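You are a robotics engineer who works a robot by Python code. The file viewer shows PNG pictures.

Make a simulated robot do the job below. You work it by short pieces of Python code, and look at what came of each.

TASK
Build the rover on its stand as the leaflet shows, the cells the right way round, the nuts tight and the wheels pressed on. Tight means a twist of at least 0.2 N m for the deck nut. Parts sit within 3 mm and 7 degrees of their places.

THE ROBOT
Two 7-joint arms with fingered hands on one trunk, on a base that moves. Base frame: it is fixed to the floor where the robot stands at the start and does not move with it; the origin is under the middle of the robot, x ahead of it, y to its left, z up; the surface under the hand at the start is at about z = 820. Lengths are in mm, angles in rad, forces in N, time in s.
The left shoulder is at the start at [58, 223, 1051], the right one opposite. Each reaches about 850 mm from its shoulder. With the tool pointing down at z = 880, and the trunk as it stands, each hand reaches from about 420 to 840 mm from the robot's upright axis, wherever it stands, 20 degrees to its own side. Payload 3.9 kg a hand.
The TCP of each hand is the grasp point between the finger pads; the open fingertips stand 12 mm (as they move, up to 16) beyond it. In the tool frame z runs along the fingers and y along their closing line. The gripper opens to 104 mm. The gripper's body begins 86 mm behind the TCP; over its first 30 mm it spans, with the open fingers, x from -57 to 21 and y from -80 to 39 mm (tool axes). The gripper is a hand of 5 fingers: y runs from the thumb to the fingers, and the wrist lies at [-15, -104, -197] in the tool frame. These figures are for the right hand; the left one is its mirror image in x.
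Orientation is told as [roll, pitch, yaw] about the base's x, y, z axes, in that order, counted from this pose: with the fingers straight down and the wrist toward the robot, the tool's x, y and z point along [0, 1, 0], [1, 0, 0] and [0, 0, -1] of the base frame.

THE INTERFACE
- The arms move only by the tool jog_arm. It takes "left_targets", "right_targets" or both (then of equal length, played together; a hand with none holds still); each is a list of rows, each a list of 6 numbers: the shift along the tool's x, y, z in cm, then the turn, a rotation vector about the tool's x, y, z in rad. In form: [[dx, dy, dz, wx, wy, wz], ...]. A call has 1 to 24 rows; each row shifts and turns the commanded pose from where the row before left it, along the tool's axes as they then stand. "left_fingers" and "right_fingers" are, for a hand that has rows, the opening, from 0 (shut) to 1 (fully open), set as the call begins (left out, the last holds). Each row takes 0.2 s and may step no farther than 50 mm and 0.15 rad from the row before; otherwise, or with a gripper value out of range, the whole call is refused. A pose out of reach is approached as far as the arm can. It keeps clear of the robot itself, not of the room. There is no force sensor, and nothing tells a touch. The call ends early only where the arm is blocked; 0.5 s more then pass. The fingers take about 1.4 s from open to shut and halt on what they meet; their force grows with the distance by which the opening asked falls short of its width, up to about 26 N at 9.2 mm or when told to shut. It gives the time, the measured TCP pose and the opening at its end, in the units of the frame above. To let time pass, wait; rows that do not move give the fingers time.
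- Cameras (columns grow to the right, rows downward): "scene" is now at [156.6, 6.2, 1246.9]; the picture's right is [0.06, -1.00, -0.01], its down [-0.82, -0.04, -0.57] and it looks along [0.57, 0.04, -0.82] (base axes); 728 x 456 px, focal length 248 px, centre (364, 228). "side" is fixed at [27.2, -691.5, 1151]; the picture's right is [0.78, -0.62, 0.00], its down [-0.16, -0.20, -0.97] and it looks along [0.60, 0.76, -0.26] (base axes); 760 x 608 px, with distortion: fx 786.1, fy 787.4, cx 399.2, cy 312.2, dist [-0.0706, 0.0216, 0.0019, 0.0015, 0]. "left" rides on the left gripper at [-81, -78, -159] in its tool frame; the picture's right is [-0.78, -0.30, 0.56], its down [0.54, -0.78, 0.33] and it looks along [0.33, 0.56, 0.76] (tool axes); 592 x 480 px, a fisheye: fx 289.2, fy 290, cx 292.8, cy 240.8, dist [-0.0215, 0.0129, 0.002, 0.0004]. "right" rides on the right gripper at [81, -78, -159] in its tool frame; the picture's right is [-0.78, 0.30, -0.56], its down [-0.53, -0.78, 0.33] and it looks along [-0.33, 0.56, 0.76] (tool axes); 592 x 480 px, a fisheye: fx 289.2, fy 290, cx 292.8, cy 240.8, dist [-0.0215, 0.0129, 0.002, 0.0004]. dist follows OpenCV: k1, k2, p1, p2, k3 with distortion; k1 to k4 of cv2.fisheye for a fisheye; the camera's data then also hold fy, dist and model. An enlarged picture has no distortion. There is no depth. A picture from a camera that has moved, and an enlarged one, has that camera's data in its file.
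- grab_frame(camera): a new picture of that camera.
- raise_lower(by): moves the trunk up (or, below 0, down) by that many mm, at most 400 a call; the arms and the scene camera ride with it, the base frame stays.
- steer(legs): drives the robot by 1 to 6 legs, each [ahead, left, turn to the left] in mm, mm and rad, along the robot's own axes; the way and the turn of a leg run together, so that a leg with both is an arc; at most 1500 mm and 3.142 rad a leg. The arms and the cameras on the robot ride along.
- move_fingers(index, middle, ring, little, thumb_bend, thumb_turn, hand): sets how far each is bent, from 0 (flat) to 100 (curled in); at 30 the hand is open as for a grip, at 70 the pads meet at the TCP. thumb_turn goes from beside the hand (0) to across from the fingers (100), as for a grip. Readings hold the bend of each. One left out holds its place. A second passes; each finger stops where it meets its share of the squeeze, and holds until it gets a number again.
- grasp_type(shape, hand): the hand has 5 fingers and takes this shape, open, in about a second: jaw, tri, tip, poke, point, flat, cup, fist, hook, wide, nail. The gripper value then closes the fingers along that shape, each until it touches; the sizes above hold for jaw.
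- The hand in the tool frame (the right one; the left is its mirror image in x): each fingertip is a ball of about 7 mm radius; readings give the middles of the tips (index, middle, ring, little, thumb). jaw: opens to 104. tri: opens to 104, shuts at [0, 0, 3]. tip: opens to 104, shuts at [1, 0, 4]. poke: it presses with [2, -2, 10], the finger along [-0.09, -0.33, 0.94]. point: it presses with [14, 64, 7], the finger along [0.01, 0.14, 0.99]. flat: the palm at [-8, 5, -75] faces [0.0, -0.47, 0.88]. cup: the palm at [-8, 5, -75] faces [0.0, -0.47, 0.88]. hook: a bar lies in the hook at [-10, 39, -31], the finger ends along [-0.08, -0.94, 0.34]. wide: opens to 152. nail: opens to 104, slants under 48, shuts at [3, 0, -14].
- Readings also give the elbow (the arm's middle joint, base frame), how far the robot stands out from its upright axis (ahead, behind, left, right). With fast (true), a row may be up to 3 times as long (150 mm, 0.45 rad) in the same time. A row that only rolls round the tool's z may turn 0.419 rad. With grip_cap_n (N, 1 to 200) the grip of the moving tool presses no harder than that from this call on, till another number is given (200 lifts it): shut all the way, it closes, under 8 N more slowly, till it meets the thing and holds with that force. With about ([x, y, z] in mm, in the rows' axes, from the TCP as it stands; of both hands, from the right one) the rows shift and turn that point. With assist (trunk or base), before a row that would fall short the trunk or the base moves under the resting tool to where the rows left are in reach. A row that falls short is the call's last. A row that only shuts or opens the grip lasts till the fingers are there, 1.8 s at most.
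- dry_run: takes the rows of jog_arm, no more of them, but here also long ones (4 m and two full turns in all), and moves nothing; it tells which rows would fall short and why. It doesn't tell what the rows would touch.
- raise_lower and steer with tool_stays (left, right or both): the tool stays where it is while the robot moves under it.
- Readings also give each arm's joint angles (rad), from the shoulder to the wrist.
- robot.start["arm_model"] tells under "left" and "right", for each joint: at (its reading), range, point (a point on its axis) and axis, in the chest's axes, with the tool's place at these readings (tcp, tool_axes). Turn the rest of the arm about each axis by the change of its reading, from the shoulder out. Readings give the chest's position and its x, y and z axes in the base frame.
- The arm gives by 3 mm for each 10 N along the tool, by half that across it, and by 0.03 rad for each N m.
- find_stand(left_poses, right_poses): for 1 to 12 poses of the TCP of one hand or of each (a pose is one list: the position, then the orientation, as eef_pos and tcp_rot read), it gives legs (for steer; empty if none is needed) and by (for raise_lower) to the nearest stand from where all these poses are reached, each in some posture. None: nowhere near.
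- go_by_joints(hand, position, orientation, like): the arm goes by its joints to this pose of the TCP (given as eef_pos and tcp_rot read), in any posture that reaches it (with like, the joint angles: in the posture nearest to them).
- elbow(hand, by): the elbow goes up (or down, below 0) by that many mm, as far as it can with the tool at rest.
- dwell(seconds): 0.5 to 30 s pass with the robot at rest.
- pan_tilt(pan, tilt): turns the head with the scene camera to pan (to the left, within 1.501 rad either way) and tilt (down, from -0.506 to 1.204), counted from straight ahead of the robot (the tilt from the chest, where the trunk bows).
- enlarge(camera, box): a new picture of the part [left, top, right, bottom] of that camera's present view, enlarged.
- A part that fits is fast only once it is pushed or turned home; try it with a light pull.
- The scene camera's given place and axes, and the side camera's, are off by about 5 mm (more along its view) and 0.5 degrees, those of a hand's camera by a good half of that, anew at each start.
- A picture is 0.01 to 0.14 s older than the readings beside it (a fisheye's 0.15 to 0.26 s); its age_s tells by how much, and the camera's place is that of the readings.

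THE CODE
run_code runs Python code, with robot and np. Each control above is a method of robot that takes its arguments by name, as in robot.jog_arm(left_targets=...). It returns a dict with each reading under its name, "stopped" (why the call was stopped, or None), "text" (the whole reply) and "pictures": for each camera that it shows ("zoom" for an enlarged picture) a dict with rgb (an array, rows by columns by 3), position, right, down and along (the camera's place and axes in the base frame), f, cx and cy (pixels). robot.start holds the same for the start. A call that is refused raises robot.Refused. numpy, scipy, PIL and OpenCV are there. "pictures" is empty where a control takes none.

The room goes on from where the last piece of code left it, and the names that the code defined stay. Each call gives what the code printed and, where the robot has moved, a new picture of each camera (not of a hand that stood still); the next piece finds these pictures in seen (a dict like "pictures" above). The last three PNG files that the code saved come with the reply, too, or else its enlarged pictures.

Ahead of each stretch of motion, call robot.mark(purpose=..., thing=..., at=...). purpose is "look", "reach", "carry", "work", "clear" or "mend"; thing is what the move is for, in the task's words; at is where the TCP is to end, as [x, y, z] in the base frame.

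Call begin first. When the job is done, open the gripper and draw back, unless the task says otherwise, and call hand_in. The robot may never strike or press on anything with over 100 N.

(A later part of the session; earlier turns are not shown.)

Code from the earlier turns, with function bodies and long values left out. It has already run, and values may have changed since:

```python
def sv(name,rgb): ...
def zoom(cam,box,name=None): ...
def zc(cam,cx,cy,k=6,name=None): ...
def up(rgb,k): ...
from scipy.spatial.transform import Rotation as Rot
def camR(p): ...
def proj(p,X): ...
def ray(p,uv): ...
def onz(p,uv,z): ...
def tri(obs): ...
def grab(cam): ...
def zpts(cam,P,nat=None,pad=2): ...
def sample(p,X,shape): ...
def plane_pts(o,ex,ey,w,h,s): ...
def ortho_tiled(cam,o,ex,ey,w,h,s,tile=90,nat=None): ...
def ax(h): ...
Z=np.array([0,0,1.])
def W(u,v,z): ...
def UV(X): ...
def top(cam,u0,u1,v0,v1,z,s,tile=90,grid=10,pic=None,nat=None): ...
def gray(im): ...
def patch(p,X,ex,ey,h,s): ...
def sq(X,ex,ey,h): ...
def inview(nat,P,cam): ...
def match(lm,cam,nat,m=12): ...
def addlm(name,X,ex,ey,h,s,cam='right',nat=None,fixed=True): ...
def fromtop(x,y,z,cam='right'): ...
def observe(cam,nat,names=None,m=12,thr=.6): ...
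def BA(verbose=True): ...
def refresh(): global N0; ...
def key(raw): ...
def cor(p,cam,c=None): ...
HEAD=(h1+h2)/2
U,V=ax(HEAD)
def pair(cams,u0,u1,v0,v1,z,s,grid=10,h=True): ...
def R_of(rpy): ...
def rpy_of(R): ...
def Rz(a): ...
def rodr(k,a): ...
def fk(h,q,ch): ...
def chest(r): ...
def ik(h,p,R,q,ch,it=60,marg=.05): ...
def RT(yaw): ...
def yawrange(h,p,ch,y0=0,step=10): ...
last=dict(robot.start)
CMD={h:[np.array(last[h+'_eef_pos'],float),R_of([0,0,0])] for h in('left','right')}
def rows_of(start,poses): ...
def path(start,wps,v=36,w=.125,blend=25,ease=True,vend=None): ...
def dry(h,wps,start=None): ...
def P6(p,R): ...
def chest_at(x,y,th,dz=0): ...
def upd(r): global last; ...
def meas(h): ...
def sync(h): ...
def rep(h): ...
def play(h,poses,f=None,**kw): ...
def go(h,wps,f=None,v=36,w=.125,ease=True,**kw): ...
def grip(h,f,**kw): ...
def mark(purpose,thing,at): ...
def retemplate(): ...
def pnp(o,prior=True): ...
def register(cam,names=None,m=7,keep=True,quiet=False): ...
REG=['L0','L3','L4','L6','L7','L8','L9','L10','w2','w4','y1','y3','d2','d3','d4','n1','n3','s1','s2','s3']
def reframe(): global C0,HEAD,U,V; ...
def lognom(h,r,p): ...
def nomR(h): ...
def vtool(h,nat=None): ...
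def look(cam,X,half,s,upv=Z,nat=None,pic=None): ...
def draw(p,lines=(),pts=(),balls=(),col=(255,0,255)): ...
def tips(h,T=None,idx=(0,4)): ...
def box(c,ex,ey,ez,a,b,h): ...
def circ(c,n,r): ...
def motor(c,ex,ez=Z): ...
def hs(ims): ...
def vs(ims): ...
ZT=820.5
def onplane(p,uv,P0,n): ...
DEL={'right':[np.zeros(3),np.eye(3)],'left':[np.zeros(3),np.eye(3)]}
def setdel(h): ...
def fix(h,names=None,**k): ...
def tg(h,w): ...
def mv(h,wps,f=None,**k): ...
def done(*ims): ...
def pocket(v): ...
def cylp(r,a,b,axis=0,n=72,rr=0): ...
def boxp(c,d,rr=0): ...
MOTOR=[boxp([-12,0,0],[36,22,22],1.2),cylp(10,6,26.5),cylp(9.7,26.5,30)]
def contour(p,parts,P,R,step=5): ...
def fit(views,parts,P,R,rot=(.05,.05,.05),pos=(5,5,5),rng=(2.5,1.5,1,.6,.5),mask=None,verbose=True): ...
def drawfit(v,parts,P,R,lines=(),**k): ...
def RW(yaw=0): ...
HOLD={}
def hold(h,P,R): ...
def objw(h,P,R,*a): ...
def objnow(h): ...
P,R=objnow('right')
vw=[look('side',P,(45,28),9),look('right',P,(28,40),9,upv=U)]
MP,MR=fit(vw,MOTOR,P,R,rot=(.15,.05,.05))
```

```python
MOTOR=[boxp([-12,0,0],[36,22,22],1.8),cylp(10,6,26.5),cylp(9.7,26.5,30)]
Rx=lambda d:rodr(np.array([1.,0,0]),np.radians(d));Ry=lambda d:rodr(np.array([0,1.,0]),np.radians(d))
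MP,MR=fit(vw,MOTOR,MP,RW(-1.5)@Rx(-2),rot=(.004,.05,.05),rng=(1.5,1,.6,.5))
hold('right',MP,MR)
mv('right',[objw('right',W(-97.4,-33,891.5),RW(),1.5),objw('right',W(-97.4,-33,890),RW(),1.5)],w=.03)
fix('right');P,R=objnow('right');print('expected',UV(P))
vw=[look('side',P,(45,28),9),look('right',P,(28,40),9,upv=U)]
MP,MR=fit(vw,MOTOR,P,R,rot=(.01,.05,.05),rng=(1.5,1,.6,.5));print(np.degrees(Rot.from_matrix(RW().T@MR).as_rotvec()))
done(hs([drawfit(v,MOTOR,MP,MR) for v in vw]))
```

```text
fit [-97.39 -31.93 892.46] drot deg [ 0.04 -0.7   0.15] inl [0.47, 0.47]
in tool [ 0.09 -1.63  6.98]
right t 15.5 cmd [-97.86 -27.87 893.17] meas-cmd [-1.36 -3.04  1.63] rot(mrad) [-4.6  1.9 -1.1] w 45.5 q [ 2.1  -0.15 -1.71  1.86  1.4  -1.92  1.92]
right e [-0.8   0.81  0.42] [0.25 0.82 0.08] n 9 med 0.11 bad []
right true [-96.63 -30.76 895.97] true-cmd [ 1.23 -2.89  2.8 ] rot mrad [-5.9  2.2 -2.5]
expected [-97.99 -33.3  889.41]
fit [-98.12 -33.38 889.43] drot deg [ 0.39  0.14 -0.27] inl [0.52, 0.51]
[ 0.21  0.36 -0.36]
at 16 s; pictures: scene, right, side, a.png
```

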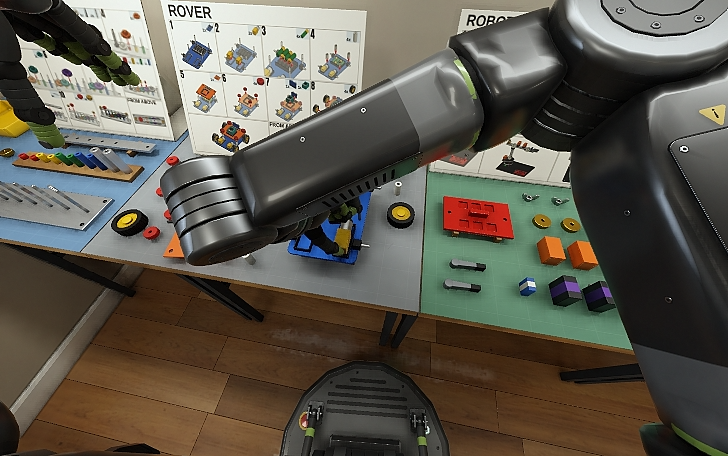

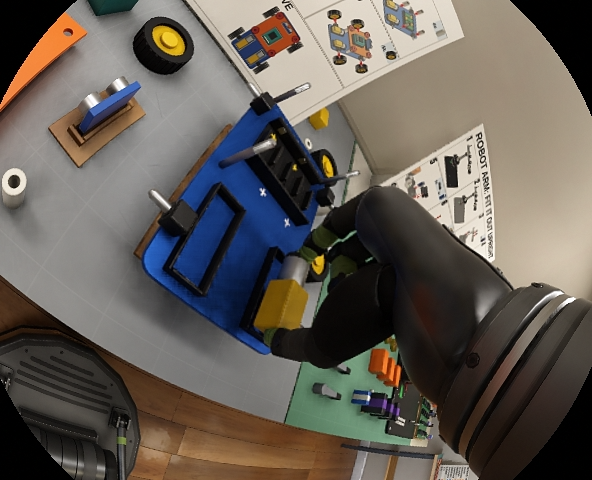

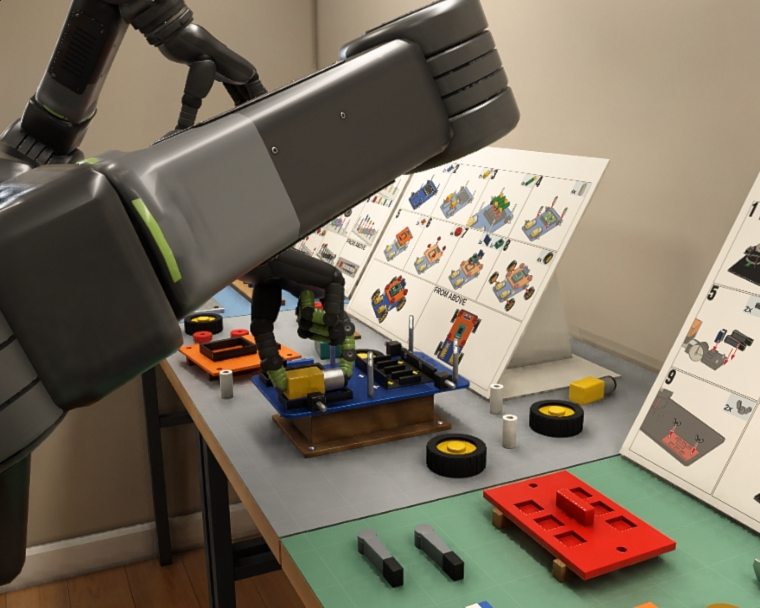

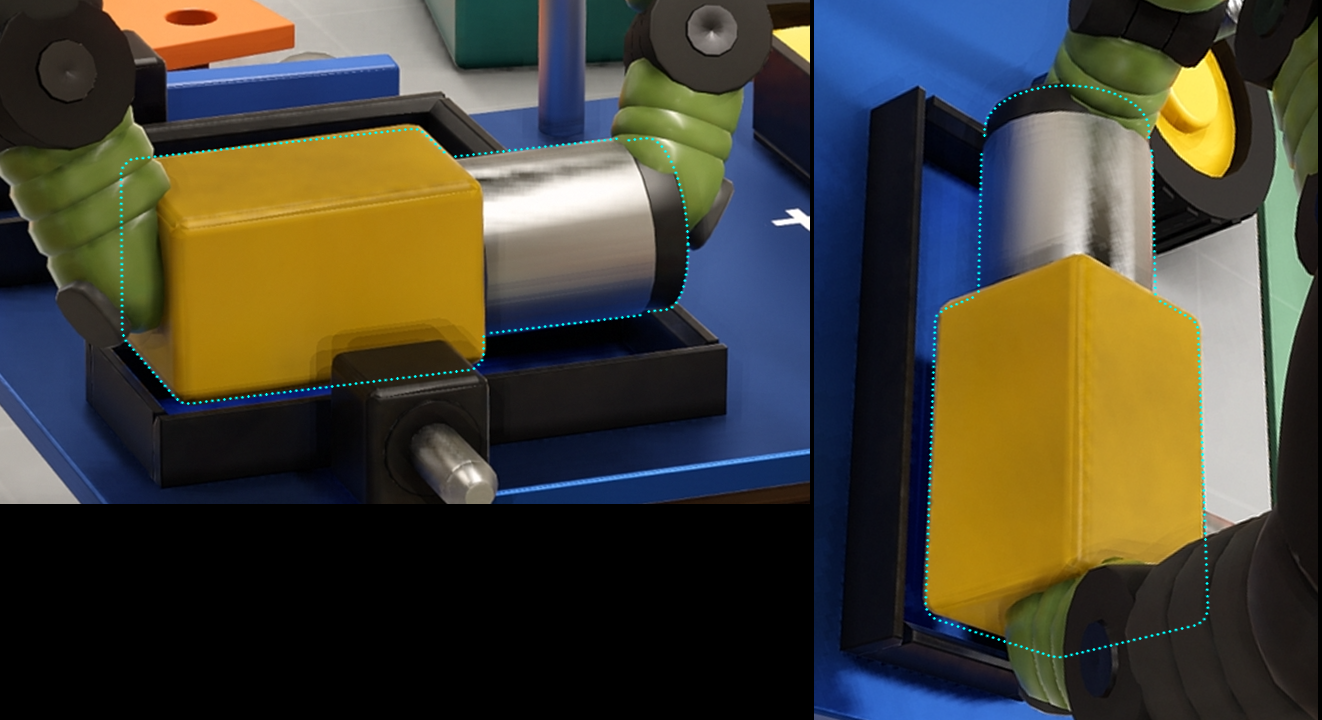

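```python
mark('carry','motor',W(-96,-30,888))
hold('right',MP,MR)
mv('right',[objw('right',W(-97.4,-33.05,888.5),RW(),1.2),objw('right',W(-97.4,-33.05,881),RW(),2.5)],w=.03)
fix('right');P,R=objnow('right');print('expected',UV(P))
vw=[look('side',P,(45,28),9),look('right',P,(28,40),9,upv=U)]
MP,MR=fit(vw,MOTOR,P,R,rot=(.03,.05,.05),rng=(2,1.5,1,.6,.5));print(np.degrees(Rot.from_matrix(RW().T@MR).as_rotvec()))
done(hs([drawfit(v,MOTOR,MP,MR) for v in vw]))
```

```text
in tool [ 0.01 -1.75  6.98]
right t 17.1 cmd [-97.2  -27.51 884.74] meas-cmd [ 0.49 -0.3   4.46] rot(mrad) [-0.9  1.3 -1.2] w 45.4 q [ 2.09 -0.16 -1.72  1.85  1.39 -1.91  1.92]
right e [ 0.59 -2.41 -0.41] [-0.64  1.01 -1.15] n 8 med 0.10500000000000001 bad []
right true [-95.53 -29.08 891.13] true-cmd [ 1.67 -1.56  6.39] rot mrad [-0.5  3.2 -1.7]
expected [-96.96 -31.69 884.58]
fit [-97.05 -31.98 885.55] drot deg [-8.8   2.51  0.64] inl [0.35, 0.46]
[-8.49  2.56  0.7 ]
at 17 s; pictures: scene, right, side, a.png
```

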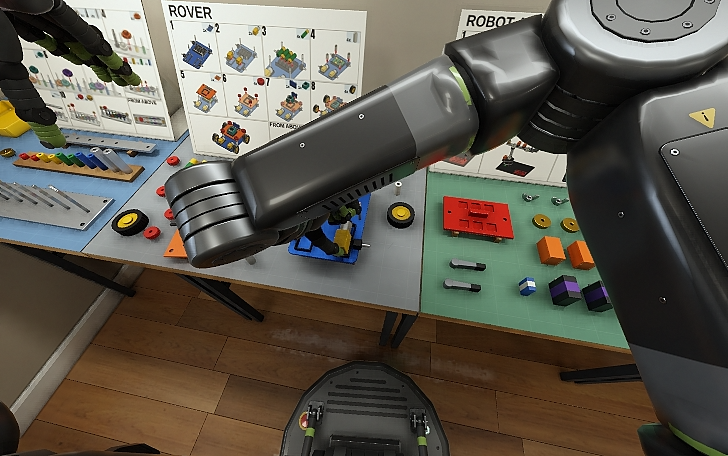

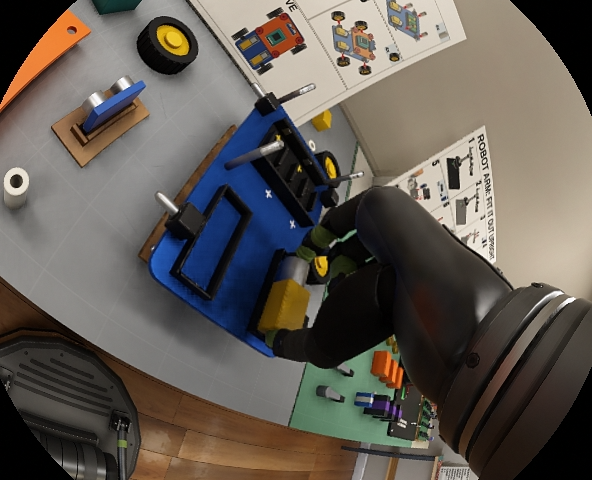

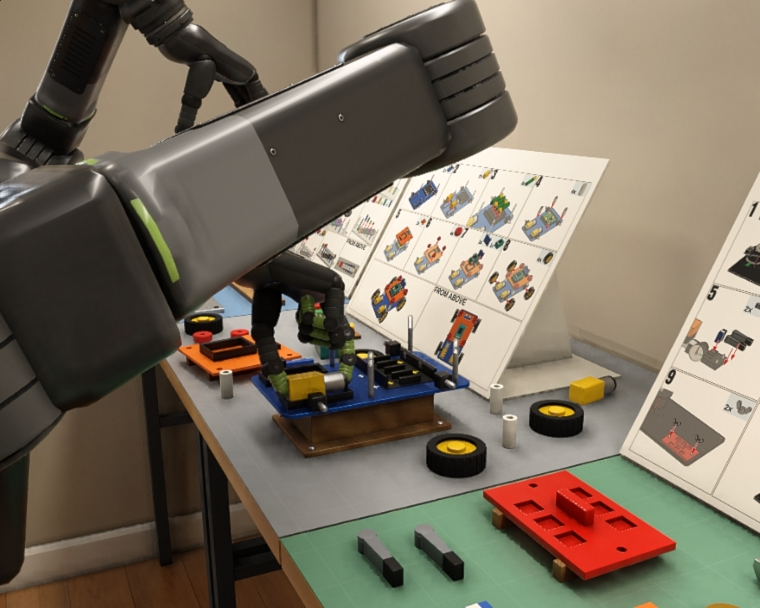

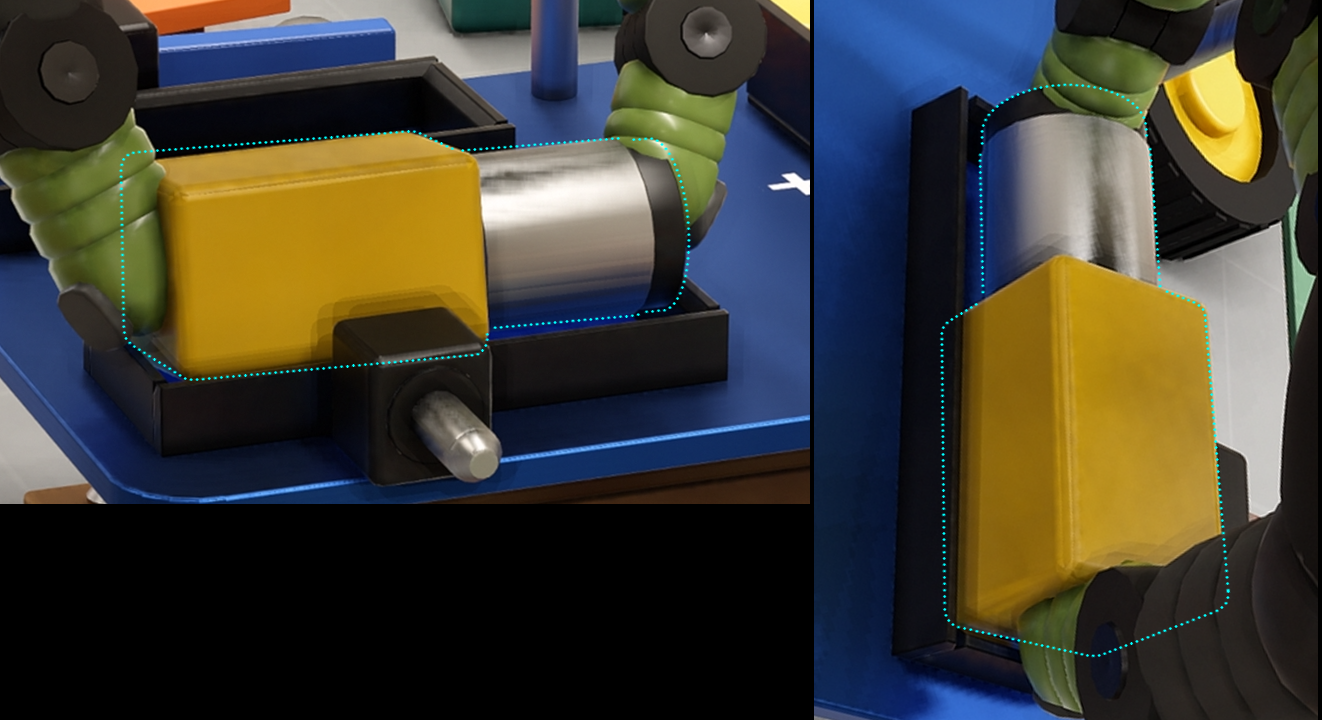

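```python
mark('clear','motor',W(-100,-33,912))
play('right',[(CMD['right'][0]+3.5*Z,CMD['right'][1])],f=.67)
DEL['right'][0]=np.array([1.4*U-2.8*V+2.9*Z]).ravel()
mv('right',[(W(-97,-31,903),CMD['right'][1]),(W(-97,-33,912),RT(0))],v=10,w=.11)
fix('right');P=W(-97.4,-33,882)
vw=[look('side',P,(45,28),9),look('right',P,(28,40),9,upv=U)]
MP,MR=fit(vw,MOTOR,P,RW(),rot=(.05,.05,.05),rng=(2.5,1.5,1,.6,.5));print(np.degrees(Rot.from_matrix(RW().T@MR).as_rotvec()))
done(hs([drawfit(v,MOTOR,MP,MR) for v in vw]))
```

```text
right t 17.8 cmd [-97.2  -27.51 888.24] meas-cmd [ 0.9  -3.18  1.76] rot(mrad) [-0.9 -0.7  1.8] w 51.4 q [ 2.09 -0.16 -1.72  1.86  1.39 -1.91  1.92]
right t 19.7 cmd [-98.4 -30.2 909.1] meas-cmd [-0.08 -2.7   2.1 ] rot(mrad) [ 1.5 -3.8  2.5] w 72.1 q [ 2.12  0.09 -1.64  2.1   1.32 -1.69  2.11]
right e [-1.17  1.12 -3.25] [-0.58  0.23  0.27] n 10 med 0.14 bad []
right true [-96.54 -33.69 912.23] true-cmd [ 1.86 -3.49  3.13] rot mrad [-0.9  0.8  4. ]
fit [-97.61 -33.28 882.54] drot deg [7.66 0.32 0.68] inl [0.5, 0.56]
[7.66 0.32 0.68]
at 20 s; pictures: scene, right, side, a.png
```

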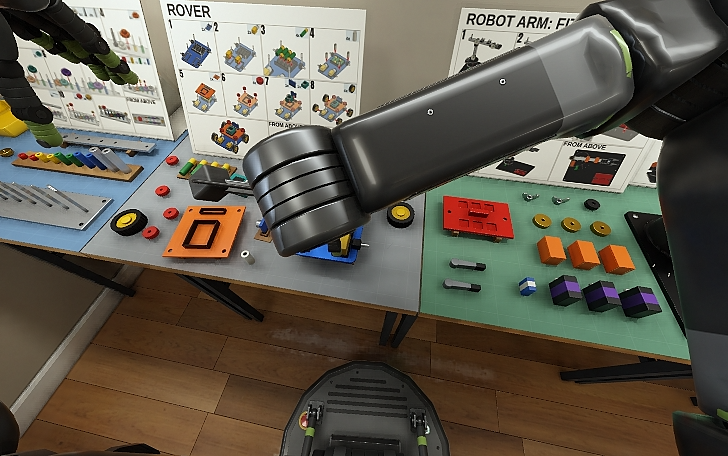

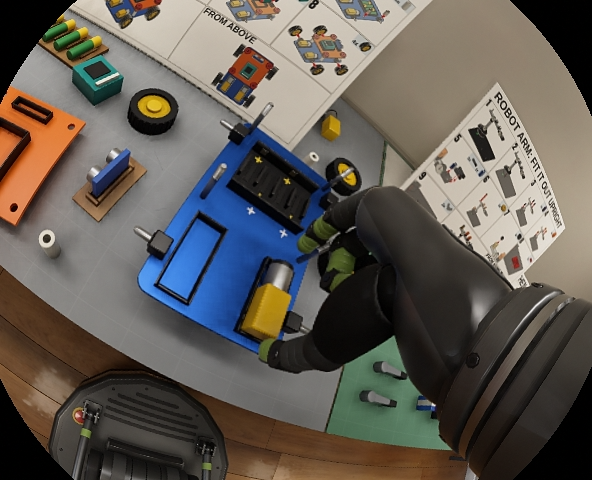

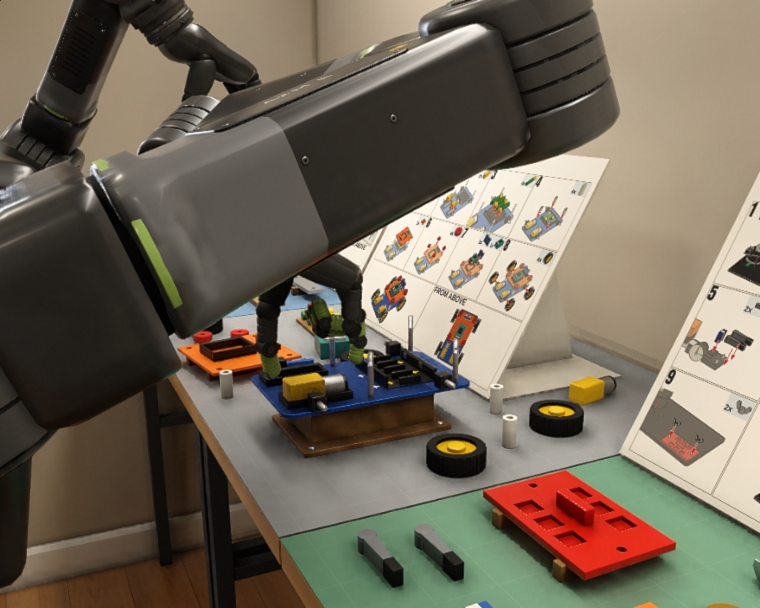

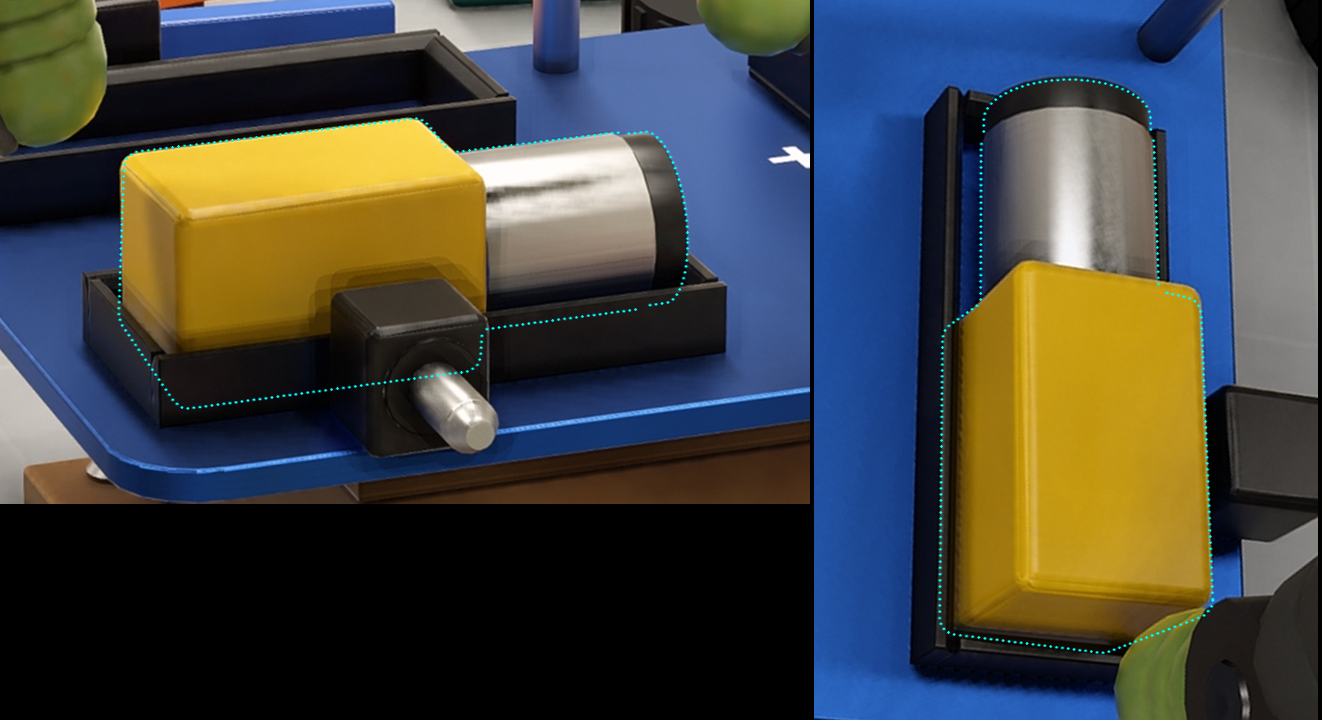

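```python
MP,MR=fit(vw,MOTOR,W(-97.4,-33,882),RW(),rot=(.001,.003,.01),rng=(1.,.6,.5));before=vw[0]
mark('work','motor',W(-105,-33,901))
r=grip('right',.12,grip_cap_n=10);print(r['right_fingertips'])
mv('right',[(W(-105,-33,908),RT(0)),(W(-105,-33,899.5),RT(0),3)],v=8)
fix('right');P=W(-97.4,-33,882)
vw=[look('side',P,(45,28),9),look('right',P,(28,40),9,upv=U)]
done(vs([drawfit(before,MOTOR,MP,MR),drawfit(vw[0],MOTOR,MP,MR)]))
```

```text
fit [-97.46 -32.65 882.93] drot deg [ 0.02  0.04 -0.26] inl [0.41, 0.49]
right t 21.7 cmd [-98.4 -30.2 909.1] meas-cmd [ 0.02 -3.19  2.1 ] rot(mrad) [ 0.5 -3.8  2.5] w 13.4 q [ 2.12  0.09 -1.64  2.1   1.32 -1.69  2.1 ]
[[1.0, 10.9, 2.7], [-9.1, -4.3, -46.7], [-24.8, -7.4, -55.7], [-36.5, -7.6, -62.2], [0.0, -12.6, 1.7]]
right t 23.4 cmd [-106.86  -29.51  896.37] meas-cmd [-0.25 -2.79  7.03] rot(mrad) [ 2.  -5.2 -3.9] w 13.3 q [ 2.1   0.07 -1.65  2.12  1.31 -1.7   2.15]
right e [-3.49 -6.35 -3.31] [ 0.11  1.63 -2.61] n 10 med 0.12 bad []
right true [-106.02  -32.53  905.1 ] true-cmd [ 0.83 -3.02  8.73] rot mrad [ 4.3  0.3 -0.7]
at 23 s; pictures: scene, right, side, a.png
```

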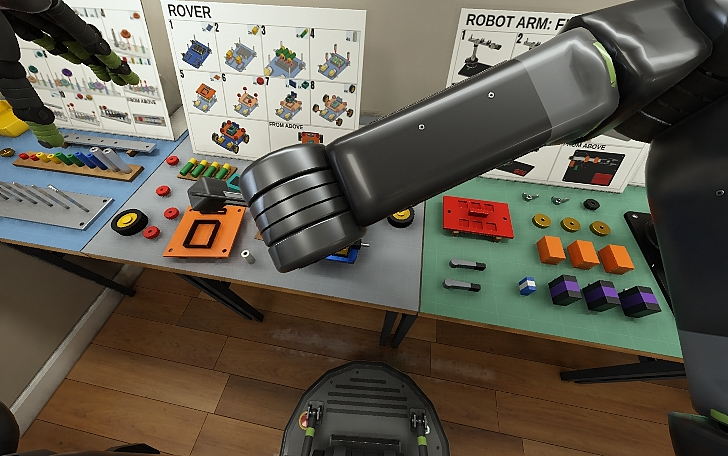

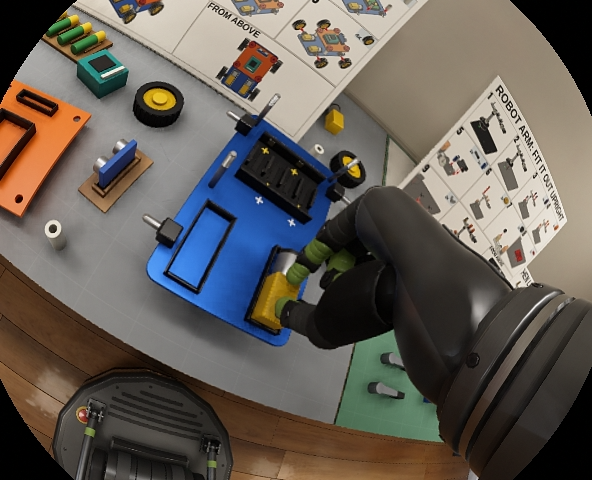

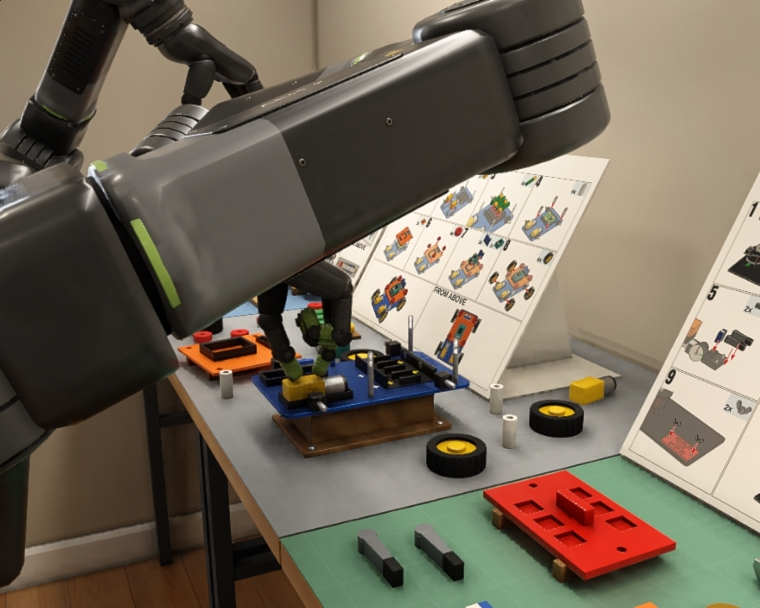

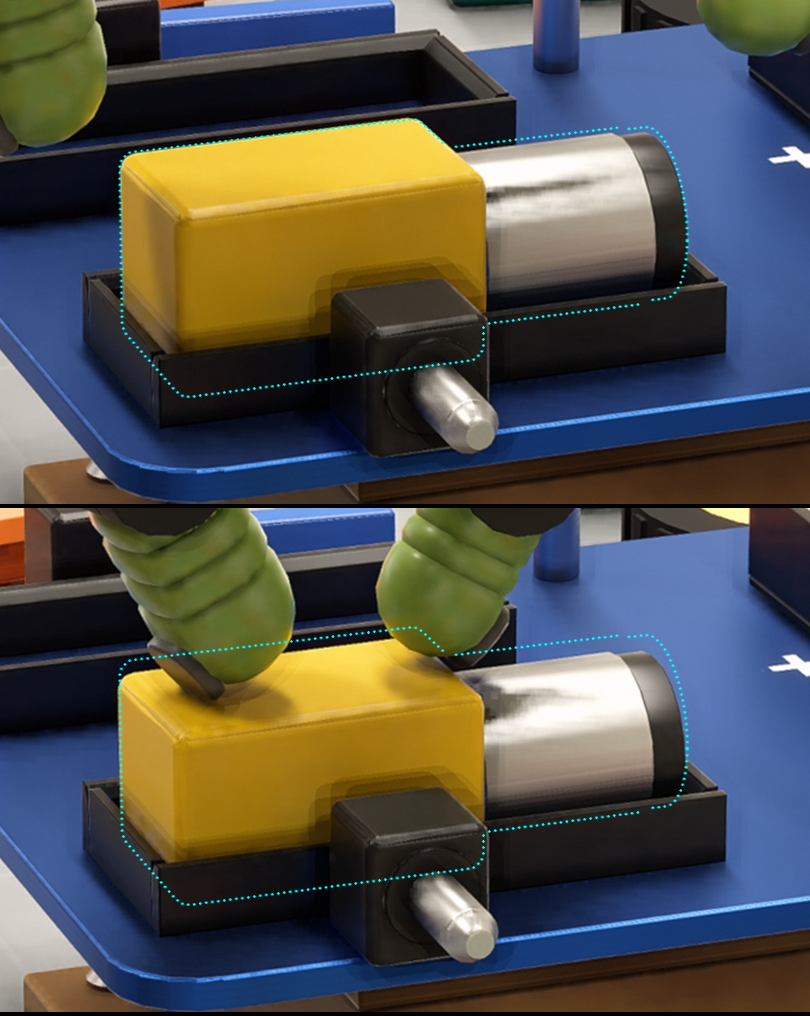

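```python
def lean(R,axis,deg): return rodr(axis/np.linalg.norm(axis),np.radians(deg))@R
DEL['right']=[1.8*U-3.5*V+3.1*Z,np.eye(3)]
e2=ax(HEAD+np.radians(11))[0];m2=W(222.1,-46.7,ZT+11)+12*e2
RM2=lean(RT(11),e2,6)
mark('reach','motor',m2+8*Z)
mv('right',[(W(-105,-33,925),RT(0),20),(W(-70,-45,960),RT(2)),(W(130,-80,950),RM2),(W(228,-62,900),RM2),(m2+40*Z-4*V,RM2,22)],f=.70)
fix('right',['L3','L7','L6','L9','L14','L16','s1','s2','y1','y3','w2','w4']);register('scene',REG)
vw=[look('side',m2+10*Z,(55,45),7),look('right',m2+5*Z,(40,55),7,upv=U)]
MP,MR=fit(vw,MOTOR,m2,RW(11),rot=(.001,.001,.05),pos=(3,3,.3))
P=W(-97.4,-33,882);now=look('side',P,(45,28),9)
done(hs([drawfit(v,MOTOR,MP,MR,balls=[(t,7) for t in tips('right')]) for v in vw]),vs([before['rgb'],now['rgb']]))
```

```text
right t 26.9 cmd [232.08 -44.91 868.4 ] meas-cmd [-1.33 -3.91  3.6 ] rot(mrad) [ 0.9 -2.9  2.2] w 70.2 q [ 1.8   0.17 -1.64  1.02  1.22 -1.04  0.93]
right e [-2.18 -0.5  -2.35] [ 0.42 -0.42 -0.83] n 3 med 0.05 bad []
right true [233.63 -48.32 874.27] true-cmd [ 1.55 -3.4   5.87] rot mrad [-0.8  0.   4.5]
scene e [-0.91 -0.54 -0.48] [ 0.64 -0.56  0.06] n 19 med 0.06 bad []
fit [234.11 -44.51 831.66] drot deg [-0.    0.02  1.03] inl [0.71, 0.84]
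at 27 s; pictures: scene, right, side, a.png, b.png
```

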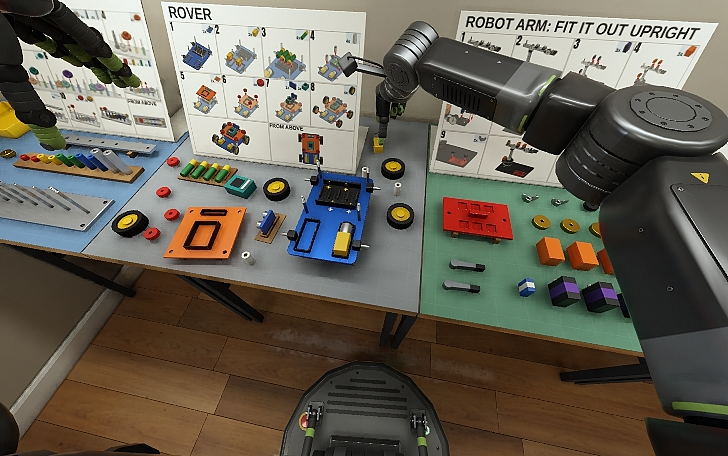

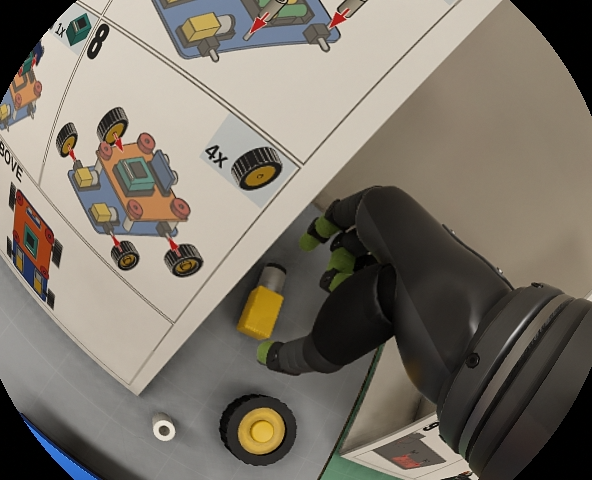

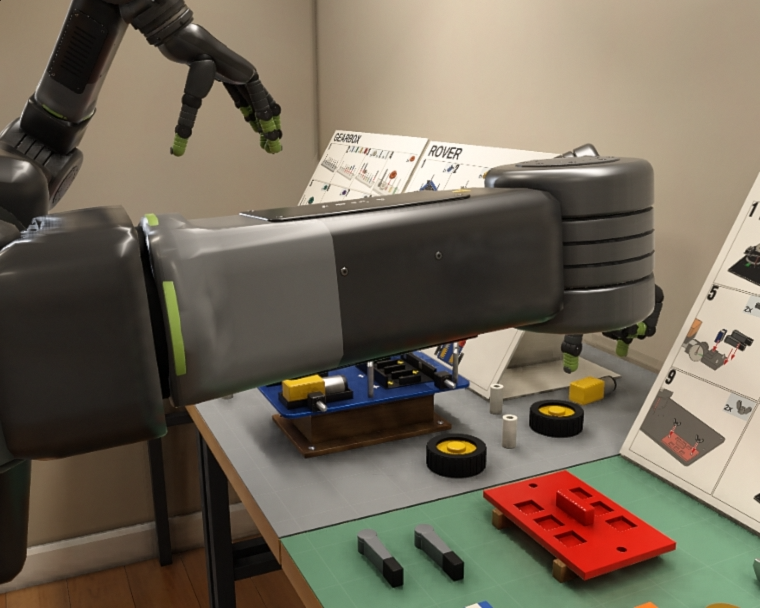

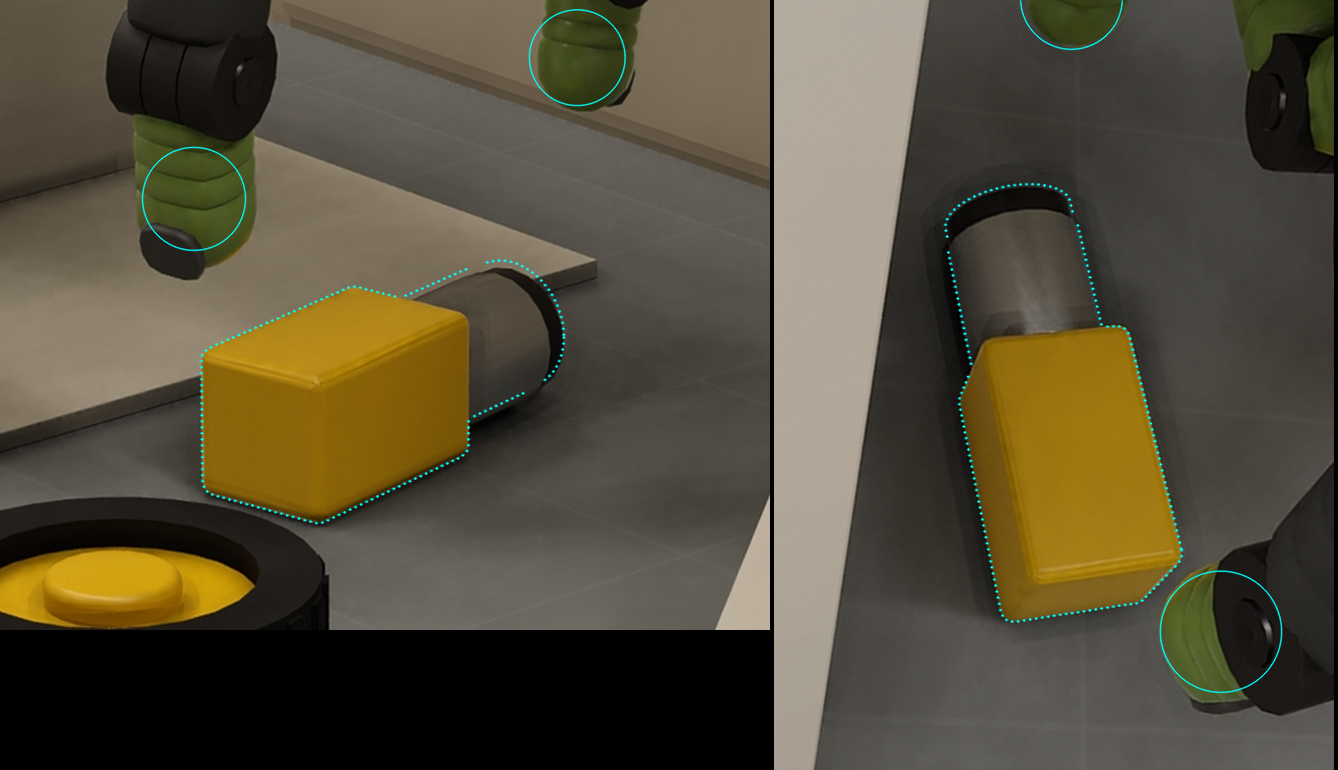

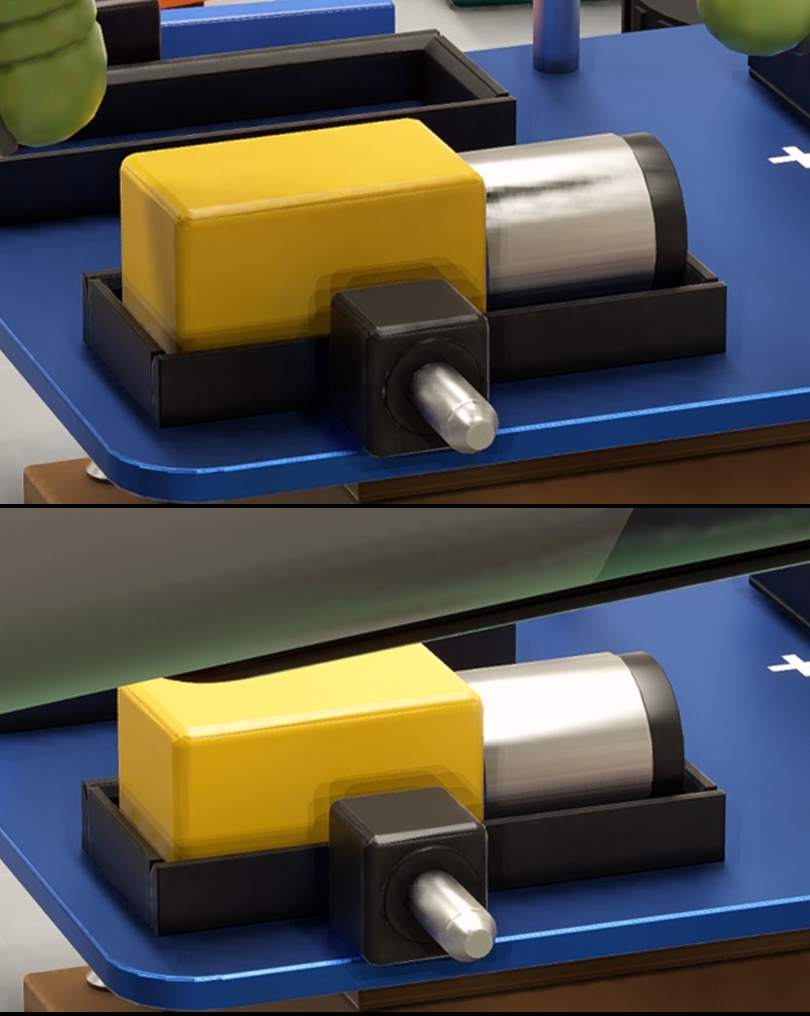

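```python
MOTOR=[boxp([-12,0,0],[36,22,22],1.5),cylp(10,6,26.5)+[0,0,-1],cylp(9.7,26.5,30)+[0,0,-1]]
MP,MR=fit(vw,MOTOR,MP,MR,rot=(.001,.001,.05),pos=(3,3,.3),rng=(1,.6,.5));e2=MR[:,0];yw=np.degrees(np.arctan2(e2@V,e2@U));print(yw)
RM2=lean(RT(yw),e2,6);g=MP+1.2*e2+3.6*Z-3.8*RM2[:,2]
mv('right',[(g+18*Z,RM2,16),(g,RM2,10)])
grip('right',0,grip_cap_n=14)
HOLD['right']=(RM2.T@(MP-g),RM2.T@MR)
mark('carry','motor',W(-96,33,892))
mv('right',[(g+25*Z,RM2,14),(W(222,-62,905),RM2),(W(130,-75,960),RM2),objw('right',W(-90,20,945),RW()),objw('right',W(-99,33,925),RW(),22),objw('right',W(-97.4,33,895),RW(),14)])
fix('right');P,R=objnow('right');print('expected',UV(P))
vw=[look('side',P,(45,28),9),look('right',P,(28,40),9,upv=U)]
MP,MR=fit(vw,MOTOR,P,R,rot=(.05,.05,.05));print(np.degrees(Rot.from_matrix(RW().T@MR).as_rotvec()))
done(hs([drawfit(v,MOTOR,MP,MR) for v in vw]))
```

```text
fit [234.2  -44.58 831.69] drot deg [-0.03 -0.   -0.28] inl [0.84, 0.94]
11.74794681629121
right t 28.3 cmd [233.91 -41.32 833.19] meas-cmd [ 1.35 -3.25  2.81] rot(mrad) [ 0.3 -3.8  2.6] w 70.2 q [ 1.74  0.15 -1.67  0.98  1.19 -0.98  0.93]
right t 29.9 cmd [233.91 -41.32 833.19] meas-cmd [ 1.41 -3.55  3.01] rot(mrad) [ 0.3 -3.8  2.6] w 53.4 q [ 1.74  0.15 -1.67  0.98  1.19 -0.98  0.93]
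right t 34.0 cmd [-97.75  36.   896.51] meas-cmd [-0.39 -3.05  1.19] rot(mrad) [-1.1  4.3  4.7] w 53.6 q [ 2.04 -0.04 -1.63  1.95  1.22 -1.65  2.15]
right e [-0.27  0.58  1.2 ] [-1.96  1.65 -2.32] n 13 med 0.06 bad []
right true [-97.31  33.29 899.64] true-cmd [ 0.44 -2.71  3.14] rot mrad [-1.1  3.2  3.2]
expected [-98.54  33.69 892.27]
fit [-98.18  32.97 893.92] drot deg [-0.56  0.42 -0.29] inl [0.84, 0.6]
[-0.58  0.61 -0.37]
at 34 s; pictures: scene, right, side, a.png
```

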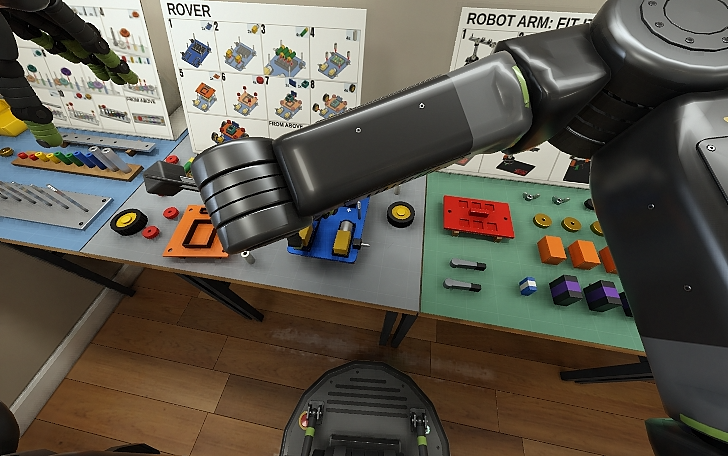

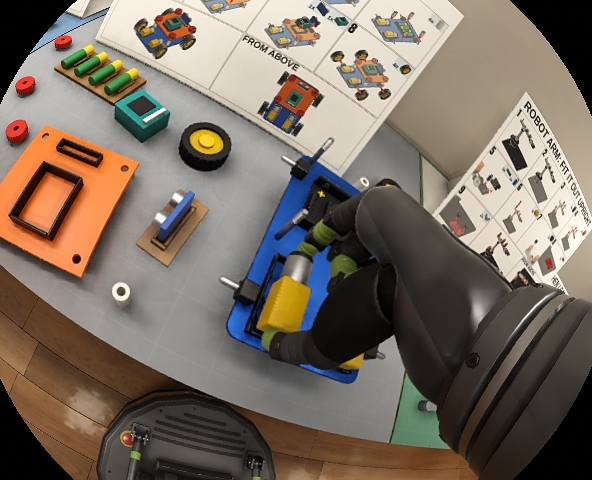

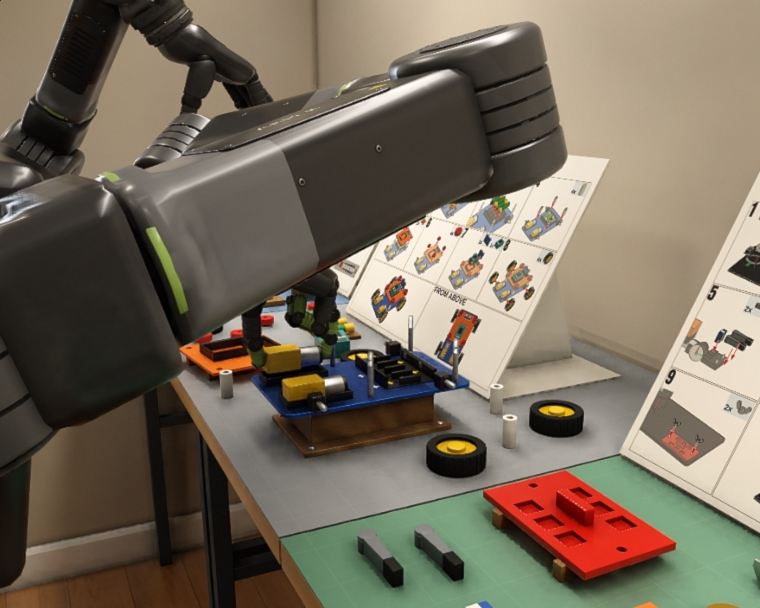

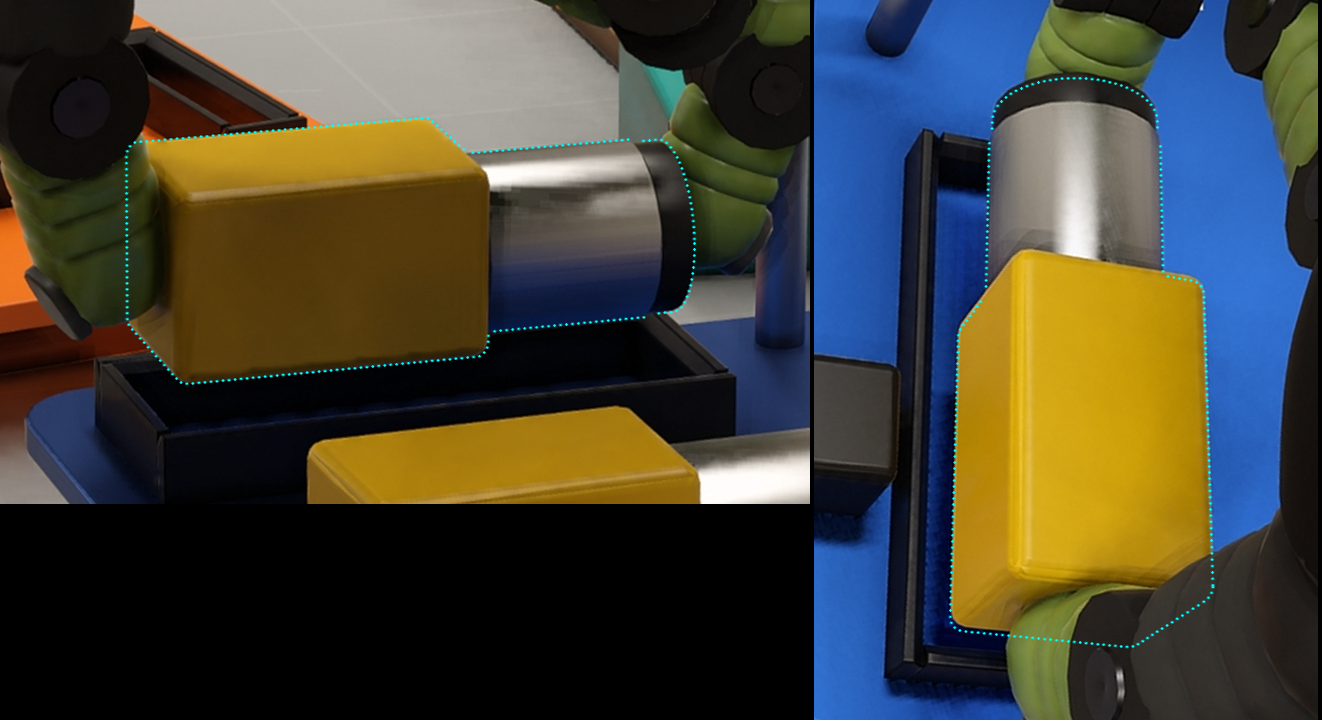

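```python
hold('right',MP,MR)
mv('right',[objw('right',W(-97.4,33,891.5),RW(),2),objw('right',W(-97.4,33,887.3),RW(),2.5)],w=.03)
grip('right',.66)
fix('right');P=W(-97.4,33,883.5)
vw=[look('side',P,(45,28),9),look('right',P,(28,40),9,upv=U)]
MP,MR=fit(vw,MOTOR,P,RW(),rot=(.01,.05,.05));print(np.degrees(Rot.from_matrix(RW().T@MR).as_rotvec()))
done(hs([drawfit(v,MOTOR,MP,MR) for v in vw]))
```

```text
in tool [-0.91 -0.85  5.66]
right t 35.3 cmd [-97.03  35.98 889.9 ] meas-cmd [-0.98 -1.26  3.5 ] rot(mrad) [-1.1 -0.1 -3.7] w 53.6 q [ 2.03 -0.04 -1.65  1.97  1.19 -1.64  2.17]
right t 36.9 cmd [-97.03  35.98 889.9 ] meas-cmd [-1.1  -1.18  3.6 ] rot(mrad) [-1.1 -0.1 -3.7] w 68.5 q [ 2.03 -0.04 -1.65  1.97  1.19 -1.64  2.17]
right e [-1.61 -0.41 -0.13] [ 0.13 -1.35 -1.04] n 13 med 0.03 bad []
right true [-96.38  33.56 893.33] true-cmd [ 0.66 -2.41  3.44] rot mrad [-1.1  1.7 -3.1]
fit [-97.41  33.54 883.02] drot deg [ 0.63 -0.55 -0.52] inl [0.62, 0.66]
[ 0.63 -0.55 -0.52]
at 37 s; pictures: scene, right, side, a.png
```

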